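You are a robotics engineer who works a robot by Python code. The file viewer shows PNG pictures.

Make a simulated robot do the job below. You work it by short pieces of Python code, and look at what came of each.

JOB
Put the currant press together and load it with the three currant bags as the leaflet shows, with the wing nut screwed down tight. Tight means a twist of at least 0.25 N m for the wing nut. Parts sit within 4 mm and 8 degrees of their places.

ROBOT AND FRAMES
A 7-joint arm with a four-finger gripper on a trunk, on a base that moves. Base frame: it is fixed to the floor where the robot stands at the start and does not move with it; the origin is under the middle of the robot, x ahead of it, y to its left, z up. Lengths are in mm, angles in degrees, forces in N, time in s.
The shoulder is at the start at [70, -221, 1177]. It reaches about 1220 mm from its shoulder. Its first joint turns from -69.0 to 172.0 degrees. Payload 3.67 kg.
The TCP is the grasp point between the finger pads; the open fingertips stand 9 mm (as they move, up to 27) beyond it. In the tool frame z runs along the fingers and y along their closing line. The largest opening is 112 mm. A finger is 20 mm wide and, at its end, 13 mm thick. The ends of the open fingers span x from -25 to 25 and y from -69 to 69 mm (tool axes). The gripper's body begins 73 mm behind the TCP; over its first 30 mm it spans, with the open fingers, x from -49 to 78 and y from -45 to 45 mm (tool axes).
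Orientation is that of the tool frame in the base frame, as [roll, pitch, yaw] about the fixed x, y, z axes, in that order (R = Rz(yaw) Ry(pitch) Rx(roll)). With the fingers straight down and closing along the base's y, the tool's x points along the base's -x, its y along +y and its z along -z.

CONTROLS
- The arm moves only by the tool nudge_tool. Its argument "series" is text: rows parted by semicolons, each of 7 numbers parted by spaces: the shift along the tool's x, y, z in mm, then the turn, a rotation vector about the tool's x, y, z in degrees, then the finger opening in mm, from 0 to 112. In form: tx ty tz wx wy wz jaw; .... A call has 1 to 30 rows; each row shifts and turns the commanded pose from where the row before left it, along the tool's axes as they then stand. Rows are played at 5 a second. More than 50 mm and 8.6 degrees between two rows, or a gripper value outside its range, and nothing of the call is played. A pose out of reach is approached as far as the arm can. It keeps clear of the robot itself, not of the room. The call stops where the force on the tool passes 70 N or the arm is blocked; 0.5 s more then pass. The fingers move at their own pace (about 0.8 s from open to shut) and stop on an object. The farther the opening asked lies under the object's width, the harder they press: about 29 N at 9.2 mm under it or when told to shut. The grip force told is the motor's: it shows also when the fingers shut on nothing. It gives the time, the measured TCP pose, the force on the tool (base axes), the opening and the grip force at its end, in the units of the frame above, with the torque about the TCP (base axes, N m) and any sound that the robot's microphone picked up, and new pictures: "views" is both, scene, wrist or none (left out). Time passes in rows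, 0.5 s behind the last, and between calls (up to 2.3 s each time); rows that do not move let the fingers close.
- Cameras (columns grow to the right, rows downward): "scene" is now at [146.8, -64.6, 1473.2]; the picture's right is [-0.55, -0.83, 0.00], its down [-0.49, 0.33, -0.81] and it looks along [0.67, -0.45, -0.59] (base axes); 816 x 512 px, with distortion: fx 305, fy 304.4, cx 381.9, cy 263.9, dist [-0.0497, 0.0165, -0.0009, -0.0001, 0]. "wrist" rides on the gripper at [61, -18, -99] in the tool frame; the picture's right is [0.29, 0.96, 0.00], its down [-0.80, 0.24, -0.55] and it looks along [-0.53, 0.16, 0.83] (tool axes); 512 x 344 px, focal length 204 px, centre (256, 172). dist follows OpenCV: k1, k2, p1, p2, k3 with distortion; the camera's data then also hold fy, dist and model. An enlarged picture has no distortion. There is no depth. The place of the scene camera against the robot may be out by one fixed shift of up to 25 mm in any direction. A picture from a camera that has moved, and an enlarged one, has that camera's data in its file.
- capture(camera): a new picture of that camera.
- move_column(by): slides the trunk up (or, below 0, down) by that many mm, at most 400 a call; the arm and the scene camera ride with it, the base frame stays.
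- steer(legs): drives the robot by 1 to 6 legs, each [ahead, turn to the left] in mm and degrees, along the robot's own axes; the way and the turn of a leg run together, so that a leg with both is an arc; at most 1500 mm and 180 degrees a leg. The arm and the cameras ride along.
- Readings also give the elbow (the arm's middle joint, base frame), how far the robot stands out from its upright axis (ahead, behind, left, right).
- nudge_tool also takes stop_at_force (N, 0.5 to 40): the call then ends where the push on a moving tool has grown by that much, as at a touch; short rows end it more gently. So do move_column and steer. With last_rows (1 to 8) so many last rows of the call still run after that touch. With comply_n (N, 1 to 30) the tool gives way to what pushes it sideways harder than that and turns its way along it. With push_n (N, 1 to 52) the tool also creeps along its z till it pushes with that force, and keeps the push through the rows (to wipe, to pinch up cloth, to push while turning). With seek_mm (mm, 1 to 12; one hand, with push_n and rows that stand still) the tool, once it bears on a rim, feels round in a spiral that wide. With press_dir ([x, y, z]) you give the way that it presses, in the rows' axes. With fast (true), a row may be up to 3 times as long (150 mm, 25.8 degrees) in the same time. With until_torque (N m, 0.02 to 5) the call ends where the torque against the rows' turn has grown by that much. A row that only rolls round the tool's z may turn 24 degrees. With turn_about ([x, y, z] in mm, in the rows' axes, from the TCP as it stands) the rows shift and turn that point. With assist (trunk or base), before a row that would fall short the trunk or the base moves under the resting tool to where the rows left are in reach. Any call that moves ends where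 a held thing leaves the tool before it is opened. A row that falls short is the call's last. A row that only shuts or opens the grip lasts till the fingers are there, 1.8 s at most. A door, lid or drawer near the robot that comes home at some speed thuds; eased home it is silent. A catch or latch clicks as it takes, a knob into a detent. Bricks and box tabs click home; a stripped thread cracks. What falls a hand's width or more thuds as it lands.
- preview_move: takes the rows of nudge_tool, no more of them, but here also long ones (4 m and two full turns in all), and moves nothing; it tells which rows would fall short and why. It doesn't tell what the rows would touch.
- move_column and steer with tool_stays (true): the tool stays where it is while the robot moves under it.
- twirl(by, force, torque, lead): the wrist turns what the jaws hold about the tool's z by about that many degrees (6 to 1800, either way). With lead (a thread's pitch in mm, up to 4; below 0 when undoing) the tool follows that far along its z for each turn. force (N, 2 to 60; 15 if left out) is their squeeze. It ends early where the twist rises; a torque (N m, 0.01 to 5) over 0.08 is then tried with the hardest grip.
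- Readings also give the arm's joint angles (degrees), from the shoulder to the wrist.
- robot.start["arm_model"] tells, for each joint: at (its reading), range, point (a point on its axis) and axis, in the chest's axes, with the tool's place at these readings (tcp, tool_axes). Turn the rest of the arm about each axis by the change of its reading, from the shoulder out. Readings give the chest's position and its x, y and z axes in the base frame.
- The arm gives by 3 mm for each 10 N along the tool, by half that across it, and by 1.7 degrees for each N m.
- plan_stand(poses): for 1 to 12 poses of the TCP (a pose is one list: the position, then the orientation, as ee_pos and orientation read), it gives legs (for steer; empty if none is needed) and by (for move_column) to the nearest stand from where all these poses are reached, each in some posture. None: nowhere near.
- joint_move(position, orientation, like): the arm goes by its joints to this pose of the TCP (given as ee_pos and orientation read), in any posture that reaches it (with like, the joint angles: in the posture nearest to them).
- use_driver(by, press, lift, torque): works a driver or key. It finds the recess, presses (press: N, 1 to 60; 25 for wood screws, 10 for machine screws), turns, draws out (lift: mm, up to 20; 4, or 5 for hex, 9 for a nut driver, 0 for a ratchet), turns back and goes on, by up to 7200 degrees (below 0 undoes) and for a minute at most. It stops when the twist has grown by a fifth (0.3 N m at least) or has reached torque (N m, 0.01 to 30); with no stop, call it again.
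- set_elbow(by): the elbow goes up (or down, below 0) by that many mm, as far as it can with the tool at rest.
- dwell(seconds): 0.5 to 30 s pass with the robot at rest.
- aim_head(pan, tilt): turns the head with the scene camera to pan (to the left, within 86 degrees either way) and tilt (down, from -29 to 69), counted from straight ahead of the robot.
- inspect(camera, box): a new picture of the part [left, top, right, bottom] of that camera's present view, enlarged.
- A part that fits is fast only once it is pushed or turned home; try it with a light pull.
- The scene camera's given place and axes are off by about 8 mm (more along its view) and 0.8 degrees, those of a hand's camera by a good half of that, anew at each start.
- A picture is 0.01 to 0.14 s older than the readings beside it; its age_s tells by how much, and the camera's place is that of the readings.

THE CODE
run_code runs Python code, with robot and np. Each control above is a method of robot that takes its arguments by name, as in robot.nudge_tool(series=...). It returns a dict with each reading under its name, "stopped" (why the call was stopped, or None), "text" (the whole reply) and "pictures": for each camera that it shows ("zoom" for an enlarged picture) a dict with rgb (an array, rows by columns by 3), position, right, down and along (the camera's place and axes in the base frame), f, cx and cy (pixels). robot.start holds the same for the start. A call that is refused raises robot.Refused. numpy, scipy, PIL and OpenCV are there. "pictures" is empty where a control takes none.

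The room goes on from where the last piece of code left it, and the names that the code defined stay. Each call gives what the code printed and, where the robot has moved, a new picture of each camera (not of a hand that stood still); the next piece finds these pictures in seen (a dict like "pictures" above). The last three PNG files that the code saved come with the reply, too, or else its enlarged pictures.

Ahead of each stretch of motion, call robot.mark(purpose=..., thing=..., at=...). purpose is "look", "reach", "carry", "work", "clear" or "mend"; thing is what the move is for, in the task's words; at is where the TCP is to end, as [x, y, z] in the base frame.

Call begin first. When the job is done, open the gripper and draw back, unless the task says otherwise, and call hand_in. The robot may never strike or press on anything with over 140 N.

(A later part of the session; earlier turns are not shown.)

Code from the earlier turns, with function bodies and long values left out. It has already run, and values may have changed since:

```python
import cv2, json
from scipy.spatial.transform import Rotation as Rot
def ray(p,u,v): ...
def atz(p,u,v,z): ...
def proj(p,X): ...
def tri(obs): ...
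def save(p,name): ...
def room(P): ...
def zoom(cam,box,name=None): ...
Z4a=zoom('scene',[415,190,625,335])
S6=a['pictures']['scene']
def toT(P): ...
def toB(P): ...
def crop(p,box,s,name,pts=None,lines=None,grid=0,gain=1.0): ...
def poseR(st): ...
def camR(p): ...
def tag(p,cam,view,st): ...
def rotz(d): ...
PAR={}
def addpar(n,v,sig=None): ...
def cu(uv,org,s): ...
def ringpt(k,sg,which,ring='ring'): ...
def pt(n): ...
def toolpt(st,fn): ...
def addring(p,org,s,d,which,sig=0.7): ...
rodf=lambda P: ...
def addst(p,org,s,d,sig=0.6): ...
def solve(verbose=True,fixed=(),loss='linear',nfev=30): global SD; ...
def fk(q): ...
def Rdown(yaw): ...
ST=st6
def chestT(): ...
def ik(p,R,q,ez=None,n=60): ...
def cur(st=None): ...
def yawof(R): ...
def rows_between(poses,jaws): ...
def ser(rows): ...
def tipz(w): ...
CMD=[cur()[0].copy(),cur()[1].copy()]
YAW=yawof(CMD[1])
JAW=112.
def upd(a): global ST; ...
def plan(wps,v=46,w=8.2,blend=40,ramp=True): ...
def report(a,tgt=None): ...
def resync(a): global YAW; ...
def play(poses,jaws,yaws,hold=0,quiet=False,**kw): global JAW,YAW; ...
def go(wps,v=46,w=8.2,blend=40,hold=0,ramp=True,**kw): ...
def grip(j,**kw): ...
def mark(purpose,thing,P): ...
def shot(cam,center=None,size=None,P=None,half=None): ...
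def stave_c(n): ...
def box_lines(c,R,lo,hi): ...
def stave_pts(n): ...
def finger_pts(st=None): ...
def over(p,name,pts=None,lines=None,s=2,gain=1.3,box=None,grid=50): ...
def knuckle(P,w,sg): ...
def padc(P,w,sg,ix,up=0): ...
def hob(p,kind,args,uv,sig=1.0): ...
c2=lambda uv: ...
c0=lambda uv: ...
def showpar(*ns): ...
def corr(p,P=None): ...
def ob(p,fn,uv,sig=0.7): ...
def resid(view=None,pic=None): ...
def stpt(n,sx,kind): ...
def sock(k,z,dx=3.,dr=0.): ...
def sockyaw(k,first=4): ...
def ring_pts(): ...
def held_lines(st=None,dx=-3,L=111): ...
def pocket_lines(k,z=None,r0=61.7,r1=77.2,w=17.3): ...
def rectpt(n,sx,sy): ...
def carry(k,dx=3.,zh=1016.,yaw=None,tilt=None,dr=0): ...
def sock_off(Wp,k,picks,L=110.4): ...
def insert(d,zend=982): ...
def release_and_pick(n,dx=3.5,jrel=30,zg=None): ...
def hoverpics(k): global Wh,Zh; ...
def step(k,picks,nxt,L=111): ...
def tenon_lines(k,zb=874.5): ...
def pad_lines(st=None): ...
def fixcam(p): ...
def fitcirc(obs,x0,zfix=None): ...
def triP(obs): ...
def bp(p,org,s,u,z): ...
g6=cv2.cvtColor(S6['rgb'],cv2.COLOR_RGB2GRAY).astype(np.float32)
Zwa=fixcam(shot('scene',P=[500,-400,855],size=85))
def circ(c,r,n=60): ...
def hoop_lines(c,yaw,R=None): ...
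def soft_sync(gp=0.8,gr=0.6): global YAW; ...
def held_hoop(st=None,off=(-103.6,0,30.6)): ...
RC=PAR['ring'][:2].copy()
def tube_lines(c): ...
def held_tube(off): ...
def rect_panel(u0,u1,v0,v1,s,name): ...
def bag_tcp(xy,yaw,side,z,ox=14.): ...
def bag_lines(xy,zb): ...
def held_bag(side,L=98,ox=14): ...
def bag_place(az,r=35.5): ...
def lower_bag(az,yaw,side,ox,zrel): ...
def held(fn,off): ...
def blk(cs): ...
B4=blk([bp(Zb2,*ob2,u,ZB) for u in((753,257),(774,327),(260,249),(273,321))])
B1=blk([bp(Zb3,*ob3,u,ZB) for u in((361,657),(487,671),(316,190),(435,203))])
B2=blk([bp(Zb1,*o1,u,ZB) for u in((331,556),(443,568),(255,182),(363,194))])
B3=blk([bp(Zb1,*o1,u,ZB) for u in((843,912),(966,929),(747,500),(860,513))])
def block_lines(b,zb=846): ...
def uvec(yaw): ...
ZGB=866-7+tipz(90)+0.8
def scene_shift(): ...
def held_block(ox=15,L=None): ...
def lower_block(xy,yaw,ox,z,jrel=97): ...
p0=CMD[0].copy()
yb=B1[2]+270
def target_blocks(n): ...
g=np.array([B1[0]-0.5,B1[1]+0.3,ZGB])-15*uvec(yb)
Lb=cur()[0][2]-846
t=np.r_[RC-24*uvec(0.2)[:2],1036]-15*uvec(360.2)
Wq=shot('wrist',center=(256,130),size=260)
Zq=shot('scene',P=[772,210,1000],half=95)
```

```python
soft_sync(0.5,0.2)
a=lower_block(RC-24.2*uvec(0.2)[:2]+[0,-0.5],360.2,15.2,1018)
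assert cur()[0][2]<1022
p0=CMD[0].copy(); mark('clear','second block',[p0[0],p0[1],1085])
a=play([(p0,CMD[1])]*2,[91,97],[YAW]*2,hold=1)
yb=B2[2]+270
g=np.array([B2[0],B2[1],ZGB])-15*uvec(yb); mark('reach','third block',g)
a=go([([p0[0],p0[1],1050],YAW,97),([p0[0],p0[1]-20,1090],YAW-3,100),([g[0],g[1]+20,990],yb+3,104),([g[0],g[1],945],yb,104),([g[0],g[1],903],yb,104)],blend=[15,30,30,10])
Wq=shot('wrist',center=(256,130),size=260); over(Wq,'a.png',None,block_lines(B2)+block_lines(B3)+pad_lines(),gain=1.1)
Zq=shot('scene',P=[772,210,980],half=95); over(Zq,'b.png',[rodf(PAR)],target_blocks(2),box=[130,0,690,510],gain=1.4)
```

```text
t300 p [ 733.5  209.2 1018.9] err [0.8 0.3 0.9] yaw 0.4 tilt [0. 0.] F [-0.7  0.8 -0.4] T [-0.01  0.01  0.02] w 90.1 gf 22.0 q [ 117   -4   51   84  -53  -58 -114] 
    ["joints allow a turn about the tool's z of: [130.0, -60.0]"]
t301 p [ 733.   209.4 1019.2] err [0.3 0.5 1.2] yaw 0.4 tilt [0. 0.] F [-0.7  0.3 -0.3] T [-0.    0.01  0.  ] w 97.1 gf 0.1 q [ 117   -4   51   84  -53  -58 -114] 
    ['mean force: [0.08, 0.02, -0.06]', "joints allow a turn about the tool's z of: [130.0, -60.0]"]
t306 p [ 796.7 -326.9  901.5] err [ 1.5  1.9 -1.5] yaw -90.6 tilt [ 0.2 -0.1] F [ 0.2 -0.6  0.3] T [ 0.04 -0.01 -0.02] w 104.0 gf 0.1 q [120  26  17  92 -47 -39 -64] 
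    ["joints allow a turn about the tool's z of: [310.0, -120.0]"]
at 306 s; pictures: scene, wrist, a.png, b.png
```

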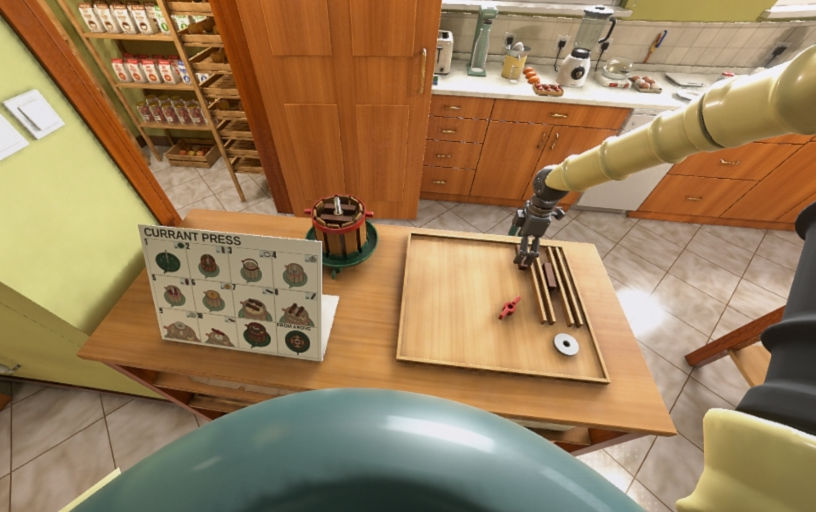

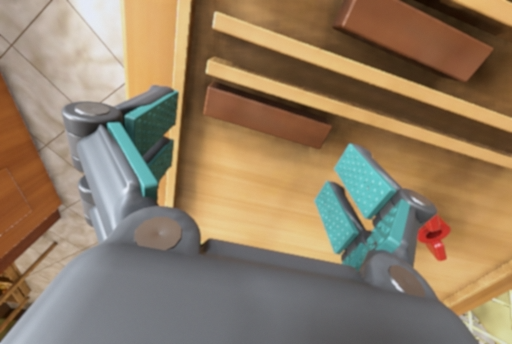

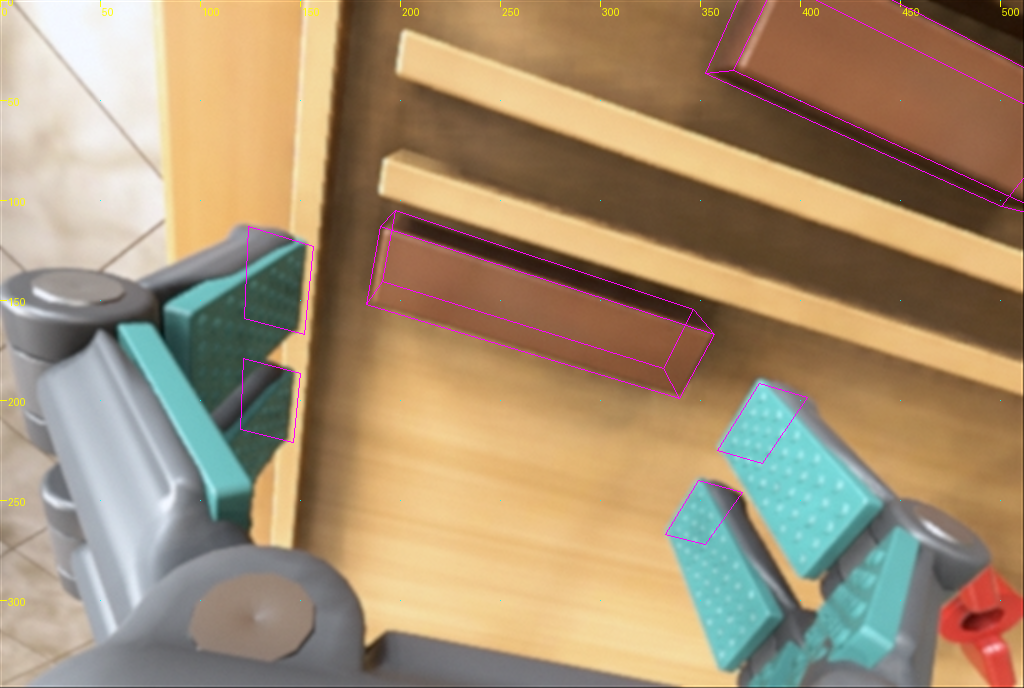

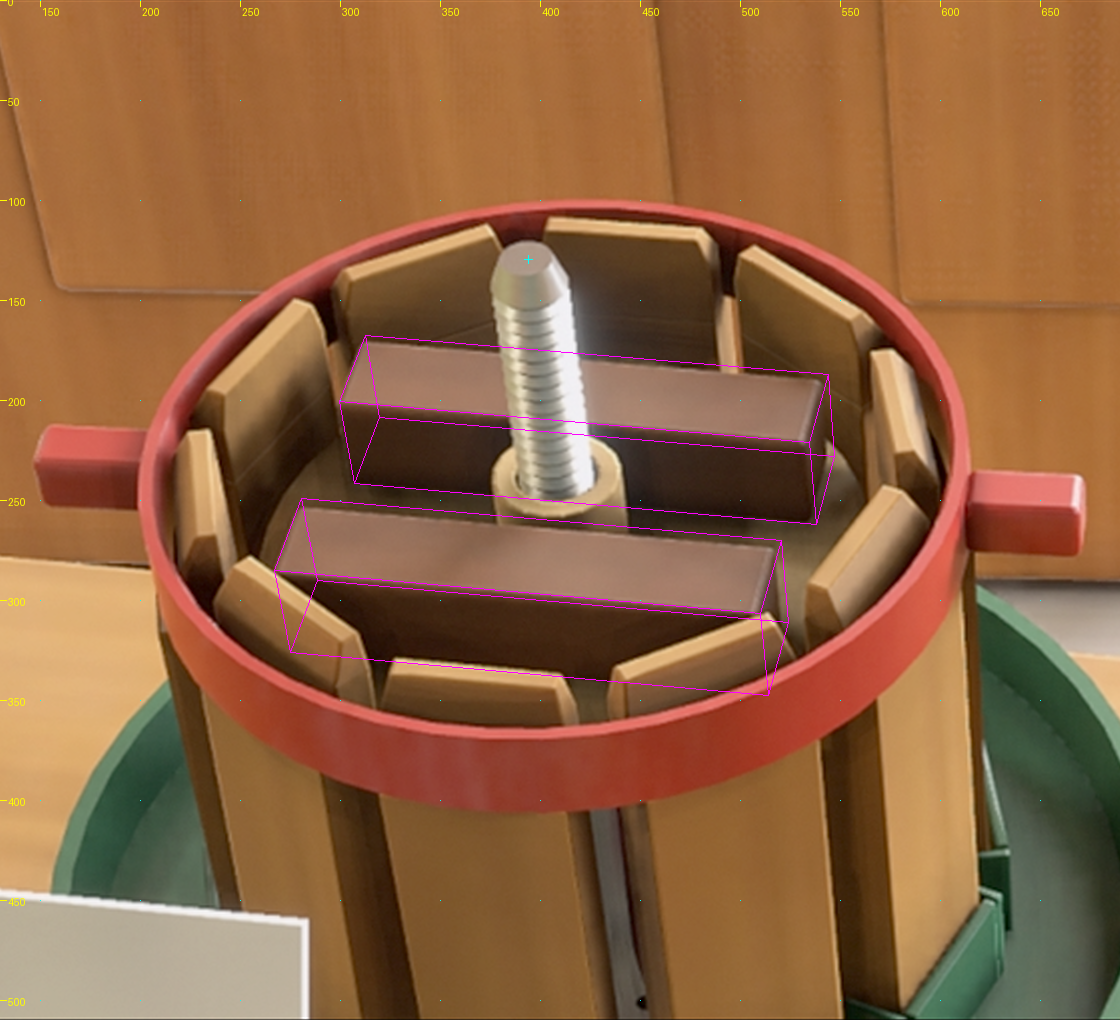

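```python
soft_sync(0.8,0.5)
g=np.array([B2[0],B2[1],ZGB+0.3])-15*uvec(yb)
a=go([(g+[0,0,15],yb,101),(g,yb,98)],v=8,blend=4,ramp=False)
a=play([tuple(CMD)]*2,[90,82],[YAW]*2,hold=1); Lb=cur()[0][2]-846; print(Lb)
t=np.r_[RC+24*uvec(90.2)[:2],1042]-15*uvec(270.2); mark('carry','third block',[t[0],t[1],1024])
a=go([(g+[0,0,90],yb,82),(g+[-5,170,220],270,82),(t+[0,-4,60],270.2,82),(t,270.2,82)],v=44,blend=[40,60,20],hold=1)
Wq=shot('wrist',center=(256,130),size=260); over(Wq,'a.png',[rodf(PAR)],held_block()+target_blocks(2),gain=1.2)
Zq=shot('scene',P=[772,210,1000],half=95); over(Zq,'b.png',[rodf(PAR)],held_block(),box=[130,0,690,510],gain=1.3)
```

```text
t307 p [ 794.9 -330.1  878.7] err [-0.2 -1.3  0.4] yaw -91.2 tilt [0.1 0.1] F [-0.5  0.6  0.8] T [ 0.   -0.01  0.02] w 97.5 gf 0.1 q [118  25  17  91 -47 -38 -64] 
    ["joints allow a turn about the tool's z of: [310.0, -120.0]"]
t309 p [ 795.3 -330.1  880.1] err [ 0.2 -1.2  1.8] yaw -91.2 tilt [0.1 0.1] F [-0.1 -0.  -0.1] T [-0.03  0.03 -0.01] w 90.0 gf 21.5 q [118  25  17  91 -47 -38 -64] 
    ['mean force: [-0.15, 0.01, 0.34]', "joints allow a turn about the tool's z of: [310.0, -120.0]"]
34.10000000000002
t313 p [ 771.7  249.  1044.4] err [-0.2  0.5  2.4] yaw -89.7 tilt [-0.1 -0.2] F [-0.6 -0.2 -1. ] T [ 0.01 -0.01  0.03] w 90.0 gf 21.9 q [123 -16  38  73 -29 -55 -39] 
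    ["joints allow a turn about the tool's z of: [30.0, -150.0]"]
at 313 s; pictures: scene, wrist, a.png, b.png
```

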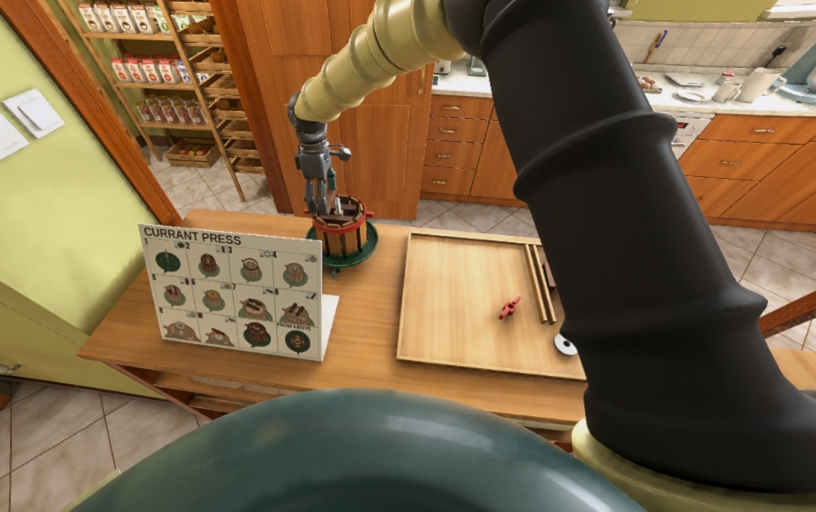

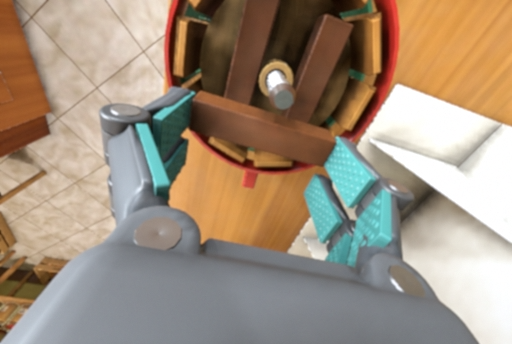

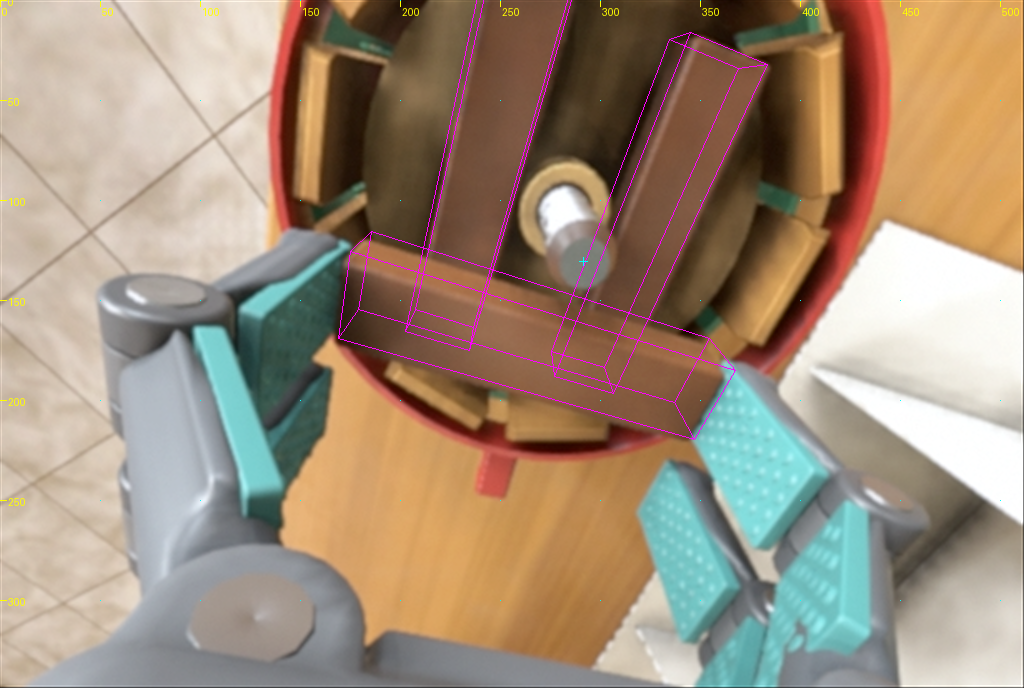

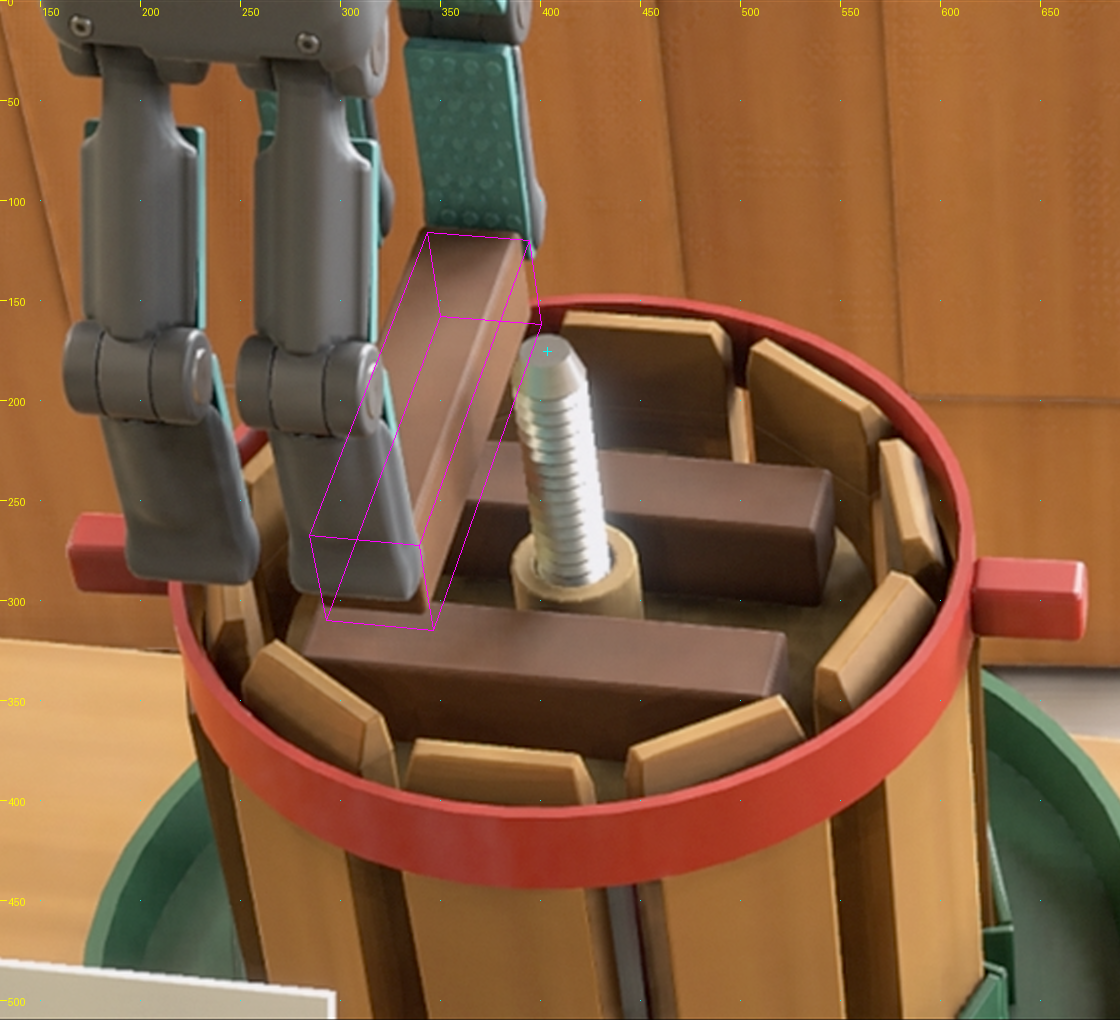

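```python
a=lower_block(RC+24*uvec(90.2)[:2],270.2,14.1,1022.5)
assert cur()[0][2]<1028
p0=CMD[0].copy(); mark('clear','third block',[p0[0],p0[1],1085])
a=play([(p0,CMD[1])]*2,[91,97],[YAW]*2,hold=1)
yb=B3[2]+270; tvb=30*uvec(B3[2]); Rb=Rot.from_rotvec(tvb,degrees=True).as_matrix()@Rdown(yb)
corner=np.array([B3[0],B3[1],866-9.5])+5*uvec(yb)
g=corner-Rb@np.array([25,0,19.7]); print(g, Rb[:,2]); mark('reach','fourth block',g)
wps=[([p0[0],p0[1],1050],YAW,97),([p0[0],p0[1]-20,1095],YAW,100),([g[0]+5,g[1]+30,985],yb,104,tvb),(g+[0,0,60],yb,104,tvb),(g+[0,0,26],yb,104,tvb)]
P_=plan(wps,blend=[15,30,30,10]); print(robot.preview_move(series=ser(rows_between([tuple(CMD)]+P_[0],P_[1])))['text'])
a=play(*P_)
Wq=shot('wrist',center=(256,130),size=260); over(Wq,'a.png',None,block_lines(B3)+pad_lines(),gain=1.1)
Zq=shot('scene',P=[772,210,980],half=95); over(Zq,'b.png',[rodf(PAR)],target_blocks(3)[24:],box=[130,0,690,510],gain=1.4)
```

```text
t315 p [ 773.2  247.3 1024.2] err [ 1.2 -0.4  1.7] yaw -89.7 tilt [-0.1 -0.1] F [0.2 0.8 1.4] T [-0.01  0.04  0.  ] w 90.0 gf 22.0 q [122 -17  37  73 -29 -54 -39] STOP:stopped in row 6: the force on the tool changed by as much as was asked; the commanded pose now lies on the row's line, as far along as the tool got
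    ["joints allow a turn about the tool's z of: [30.0, -150.0]", "stopped in row 6: the force on the tool changed by as much as was asked; the commanded pose now lies on the row's line, as far along as the tool got"]
t316 p [ 773.2  247.8 1022.8] err [-0.   0.5 -1.4] yaw -89.7 tilt [-0.1  0.1] F [0.2 0.3 1.4] T [0.01 0.01 0.02] w 96.5 gf 0.1 q [122 -17  37  73 -29 -54 -39] 
    ['mean force: [-0.31, 0.12, 0.04]', "joints allow a turn about the tool's z of: [30.0, -150.0]"]
[ 728.94 -407.52  886.06] [ 0.02  0.5  -0.87]
every row is in reach
t321 p [ 726.8 -407.3  908.8] err [-2.1  0.2 -3.3] yaw -92.8 tilt [30.3 -1.1] F [ 0.9  0.5 -0.6] T [-0.04  0.01 -0.01] w 103.4 gf 0.0 q [118  55  30  94 -35 -46 -89] 
    ["joints allow a turn about the tool's z of: [330.0, -90.0]"]
at 321 s; pictures: scene, wrist, a.png, b.png
```

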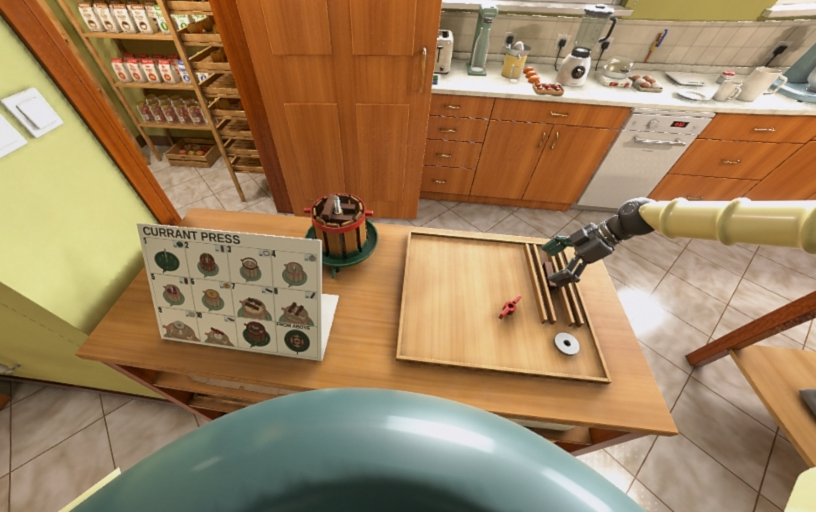

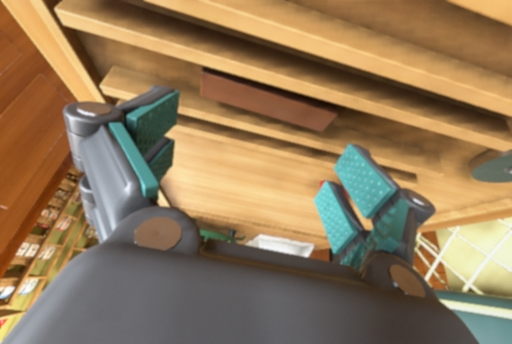

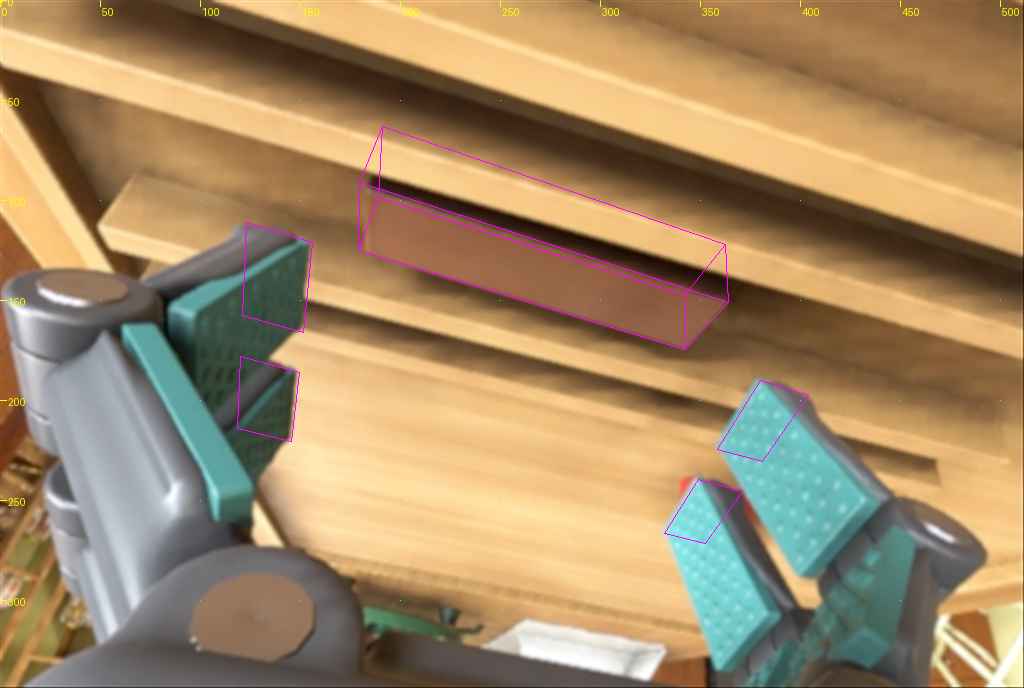

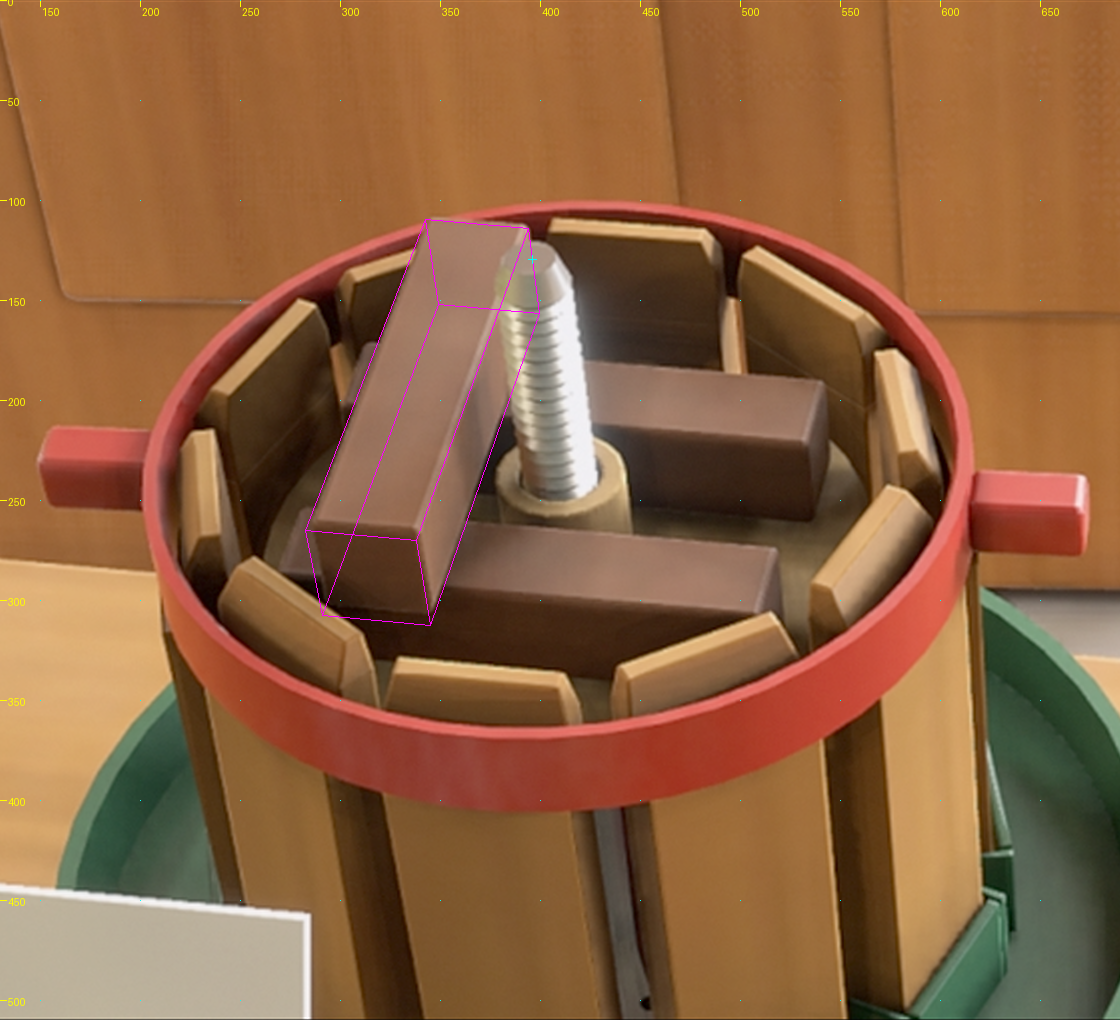

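```python
soft_sync(0.8,0.5)
a=go([(g+[0,0.3,15],yb,101,tvb),(g+[0,0.3,0],yb,98,tvb)],v=5,blend=3,ramp=False,stop_at_force=4)
assert not a['stopped']
a=play([tuple(CMD)]*2,[90,82],[YAW]*2,hold=1)
assert 87<a['grip_width']<93
p,R=cur(); cin=(np.array([B3[0],B3[1],846])-p)@R; Rin=R.T@rotz(B3[2]); print(cin)
tvp=30*uvec(0.2); Rp=Rot.from_rotvec(tvp,degrees=True).as_matrix()@Rdown(270.2)
t0=np.r_[RC-24*uvec(90.2)[:2],991.4]-Rp@cin; print(t0); mark('carry','fourth block',t0)
t=t0+[0,0,18]
wps=[(g+[0,0,90],yb,82,tvb),(g+[10,200,205],269,82,tvp),(t+[0,-4,55],270.2,82,tvp),(t,270.2,82,tvp)]
P_=plan(wps,v=44,blend=[40,60,20]); pv=robot.preview_move(series=ser(rows_between([tuple(CMD)]+P_[0],P_[1])))['text']; print(pv); assert 'every row' in pv
a=play(*P_,hold=1)
def held4(): p,R=cur(); return box_lines(p+R@cin,R@Rin,[-45,-10,0],[45,10,20])
Wq=shot('wrist',center=(256,130),size=260); over(Wq,'a.png',[rodf(PAR)],held4(),gain=1.2)
Zq=shot('scene',P=[772,200,1010],half=95); over(Zq,'b.png',[rodf(PAR)],held4(),box=[130,0,690,510],gain=1.3)
```

```text
t322 p [ 727.2 -407.9  885.5] err [-1.8 -0.7 -0.6] yaw -92.3 tilt [30.  -1.1] F [ 0.4  0.4 -0.3] T [0.   0.   0.01] w 97.7 gf 0.6 q [115  55  30  93 -35 -45 -91] 
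    ["joints allow a turn about the tool's z of: [330.0, -90.0]"]
t324 p [ 726.9 -406.9  885.3] err [-2.1  0.3 -0.8] yaw -92.3 tilt [30.2 -1.1] F [ 0.4 -0.7  1.8] T [-0.02 -0.05 -0.02] w 89.9 gf 20.8 q [115  55  30  93 -35 -45 -91] 
    ['mean force: [-0.07, 0.24, 0.87]', "joints allow a turn about the tool's z of: [330.0, -90.0]"]
[26.07 -2.15 30.3 ]
[ 770.    192.97 1030.67]
every row is in reach
t329 p [ 768.9  192.7 1050.2] err [-1.1 -0.3  1.5] yaw -90.1 tilt [30.3  0. ] F [-0.6  0.1 -0.8] T [ 0.01 -0.01  0.02] w 89.9 gf 20.8 q [119   5  46  89 -24 -32 -53] 
    ["joints allow a turn about the tool's z of: [180.0, -140.0]"]
at 329 s; pictures: scene, wrist, a.png, b.png
```

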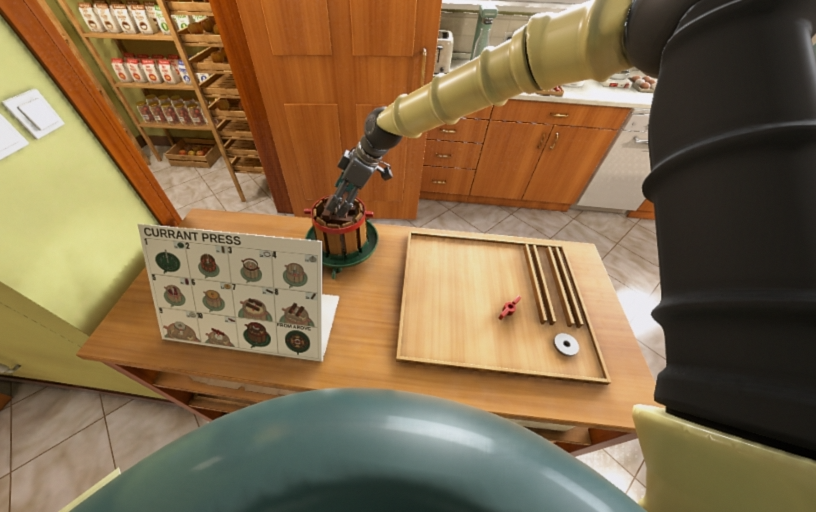

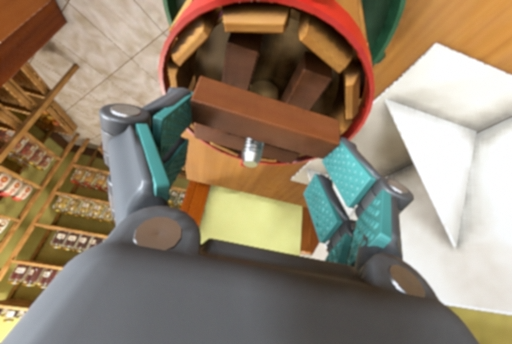

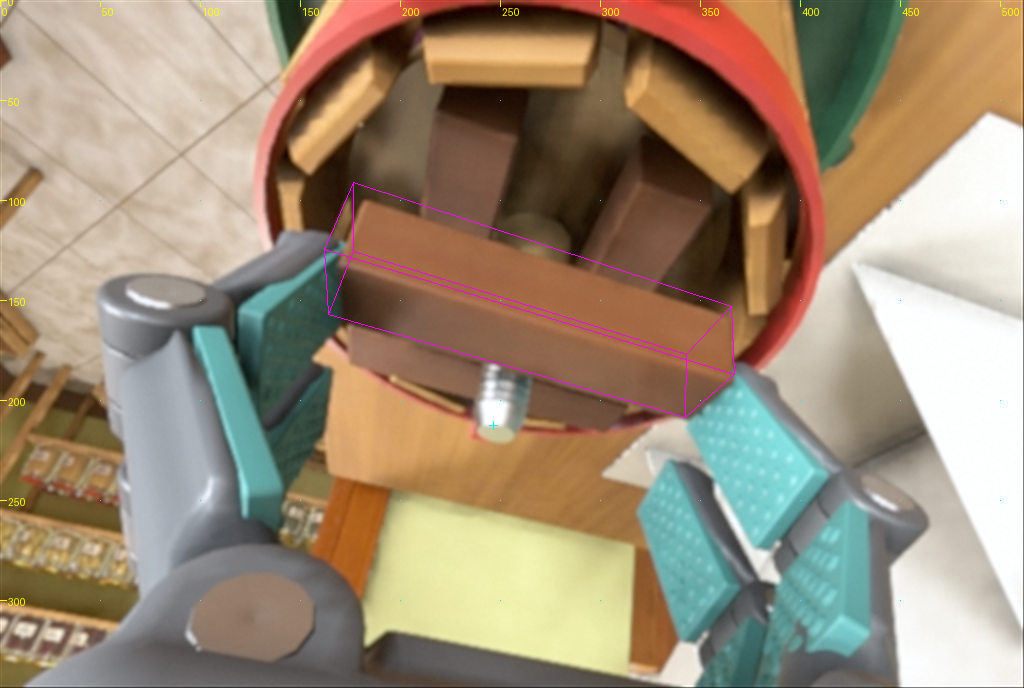

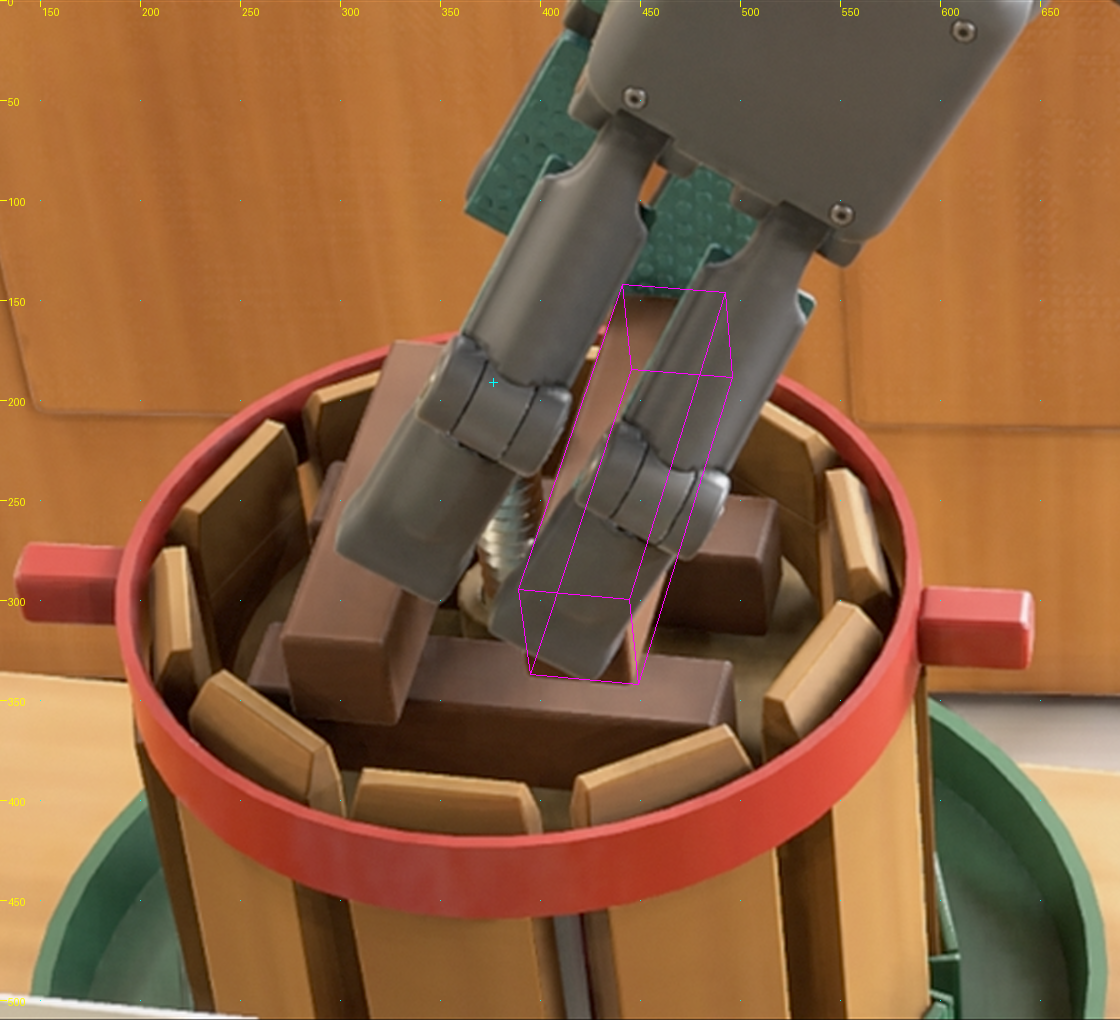

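```python
o5=((200,100),2);o6=((340,220),3)
print('washer',fitcirc([(Zwa,*o5,[(305,210),(340,147),(400,132),(500,170),(570,240),(596,310),(570,367),(500,386),(400,350),(330,282)]),(Z4a,*o6,[(636,425),(660,390),(715,379),(800,405),(879,490),(850,535),(790,543),(700,512)])],[500,-410,854,28]))
WA=fitcirc([(Zwa,*o5,[(305,210),(340,147),(400,132),(500,170),(570,240),(596,310),(570,367),(500,386),(400,350),(330,282)])],[500,-410,854,28],zfix=854)[0]; print(WA)
print('hole',fitcirc([(Zwa,*o5,[(403,238),(432,216),(494,270),(468,295)])],[500,-410,854,9],zfix=854))
soft_sync(0.7,0.5)
t0=np.array([772.0,t0[1],t0[2]])
a=go([(t0+[0,0,12],270.2,82,tvp),(t0-[0,0,3.5],270.2,82,tvp)],v=4,blend=3,ramp=False,stop_at_force=3)
assert cur()[0][2]<1034
p0=CMD[0].copy(); mark('clear','fourth block',[p0[0],p0[1],1090])
a=play([(p0,CMD[1])]*2,[91,97],[YAW]*2,hold=1)
g=np.array([WA[0],WA[1],848+tipz(55)+0.8]); print(g); mark('reach','washer',g)
a=go([(p0+[0,-12,35],YAW,97,tvp),(p0+[-10,-60,70],YAW,92,tvp*0.85),([g[0]+15,g[1]+25,985],270,76),([g[0],g[1],945],270,76),([g[0],g[1],900],270,76)],blend=[15,30,30,10])
def washer_lines(c): return [circ([c[0],c[1],c[2]+8],28),circ([c[0],c[1],c[2]+8],9)]
Wq=shot('wrist',center=(256,130),size=220); over(Wq,'a.png',None,washer_lines([WA[0],WA[1],846])+pad_lines(),gain=1.1)
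Zq=shot('scene',P=[772,210,980],half=95); over(Zq,'b.png',[rodf(PAR)],target_blocks(4)[24:],box=[130,0,690,510],gain=1.4)
```

```text
washer (array([ 512.89, -412.1 ,  854.85,   28.85]), np.float64(0.44663961973048083))
[ 513.36 -412.62  854.     28.74]
hole (array([ 513.69, -412.65,  854.  ,    9.09]), np.float64(0.023335073266172124))
t331 p [ 773.3  193.6 1030.5] err [1.3 0.6 3.3] yaw -89.6 tilt [29.8  0.2] F [0.8 0.2 0.7] T [ 0.01  0.02 -0.02] w 89.9 gf 20.2 q [118   5  45  88 -24 -32 -54] STOP:stopped in row 6: the force on the tool changed by as much as was asked; the commanded pose now lies on the row's line, as far along as the tool got
    ["joints allow a turn about the tool's z of: [180.0, -140.0]", "stopped in row 6: the force on the tool changed by as much as was asked; the commanded pose now lies on the row's line, as far along as the tool got"]
t332 p [ 773.6  193.2 1030.1] err [ 0.3 -0.3 -0.4] yaw -89.6 tilt [29.8  0.2] F [-0.1  0.4  0.4] T [-0.01  0.03  0.01] w 97.5 gf 0.1 q [117   5  45  88 -24 -32 -54] 
    ['mean force: [-0.14, 0.04, 0.17]', "joints allow a turn about the tool's z of: [180.0, -140.0]"]
[ 513.36 -412.62  874.23]
t336 p [ 511.6 -413.1  898. ] err [-1.8 -0.5 -2. ] yaw -90.0 tilt [0.1 0. ] F [ 0.3 -0.1 -0.4] T [-0.02 -0.03 -0.02] w 75.9 gf 0.1 q [137  23 -12 128 -57  -9 -59] 
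    ["joints allow a turn about the tool's z of: [360.0, -130.0]"]
at 336 s; pictures: scene, wrist, a.png, b.png
```

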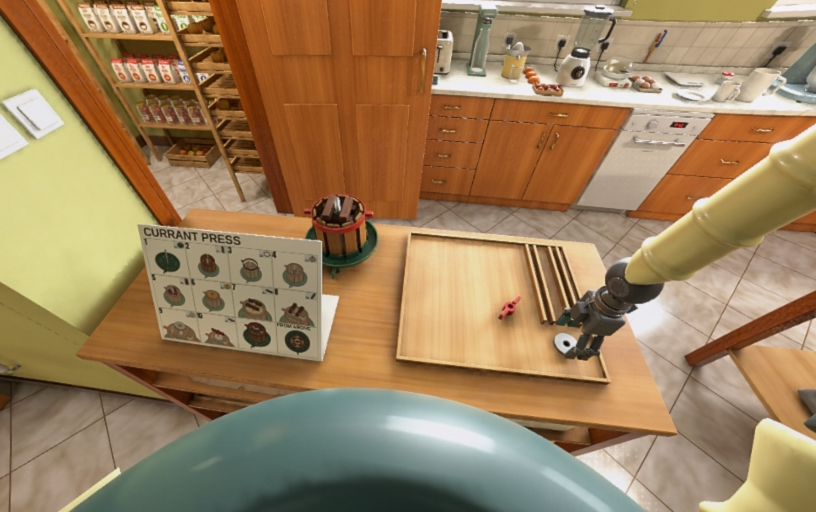

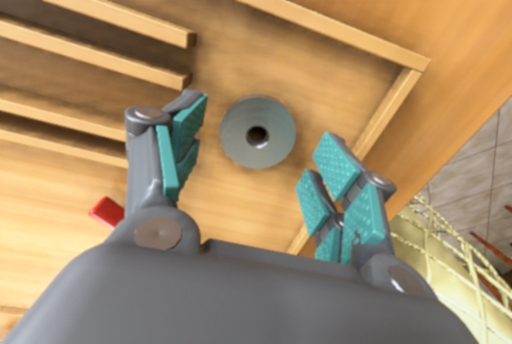

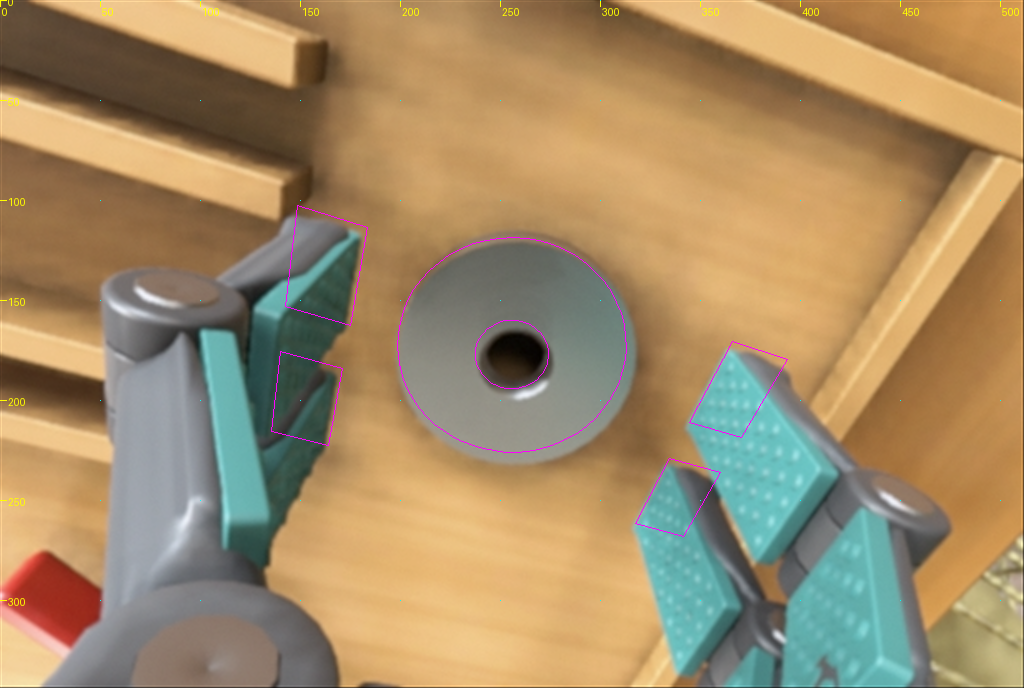

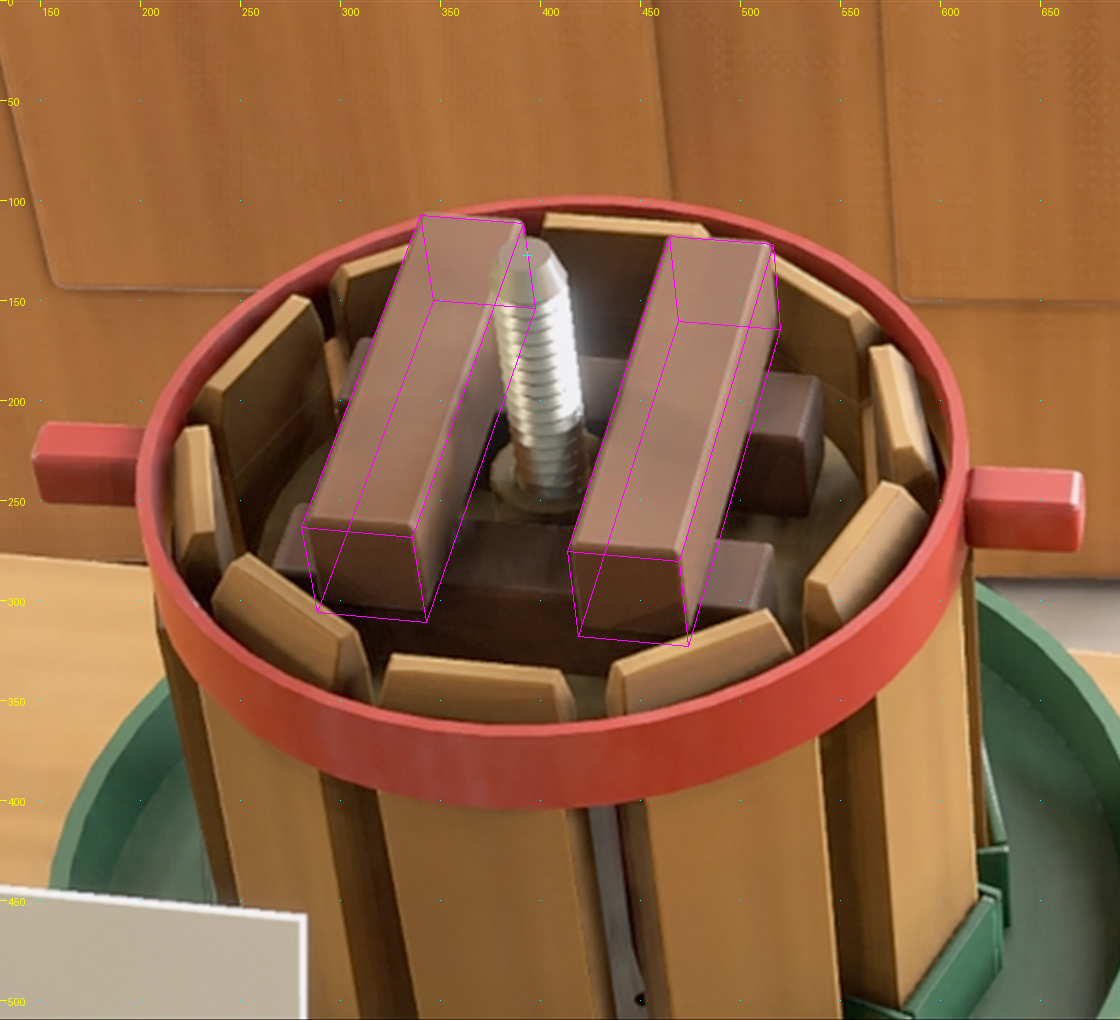

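```python
soft_sync(0.7,0.5)
g=np.array([512.5,-411.8,874.2])
a=go([(g+[0,0,15],270,70),(g,270,66)],v=5,blend=3,ramp=False,stop_at_force=5)
a=play([tuple(CMD)]*2,[56,46],[YAW]*2,hold=1); Lw=cur()[0][2]-846; print(Lw)
assert 50<a['grip_width']<60
t=np.array([RC[0],RC[1],1040+Lw+9]); mark('carry','washer',[RC[0],RC[1],1040])
a=go([(g+[0,0,90],270,46),(g+[90,210,225],270,46),(t+[-3,-6,30],270,46),(t,270,46)],v=42,blend=[40,60,16],hold=1)
Zq=shot('scene',P=[772,210,1030],half=85); over(Zq,'b.png',[rodf(PAR)],held(washer_lines,[0,0,Lw])+pad_lines(),box=[130,0,690,510],gain=1.1)
Wq=shot('wrist',center=(262,130),size=170); over(Wq,'a.png',[rodf(PAR)],held(washer_lines,[0,0,Lw])+target_blocks(4)[24:],gain=1.1)
```

```text
t338 p [ 512.6 -411.4  874.6] err [0.1 0.4 0.4] yaw -89.9 tilt [0.2 0.1] F [-0.1  0.8 -0.3] T [ 0.01 -0.01  0.01] w 65.9 gf 0.1 q [133  21 -12 127 -57  -6 -58] 
    ["joints allow a turn about the tool's z of: [360.0, -130.0]"]
t339 p [ 512.2 -411.9  874. ] err [-0.3 -0.1 -0.2] yaw -89.9 tilt [0.2 0.4] F [ 0.9 -0.7  0.8] T [0.02 0.03 0.01] w 54.6 gf 24.2 q [133  22 -12 127 -57  -6 -58] 
    ['mean force: [-0.16, 0.26, 0.21]', "joints allow a turn about the tool's z of: [360.0, -130.0]"]
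28.0
t344 p [ 771.8  212.3 1077.4] err [-0.3  2.7  0.4] yaw -90.0 tilt [ 0.2 -0. ] F [-0.8  0.6 -1.9] T [-0.01  0.04  0.01] w 54.6 gf 24.2 q [128 -14  35  77 -24 -54 -43] 
    ["joints allow a turn about the tool's z of: [30.0, -150.0]"]
at 344 s; pictures: scene, wrist, b.png, a.png
```

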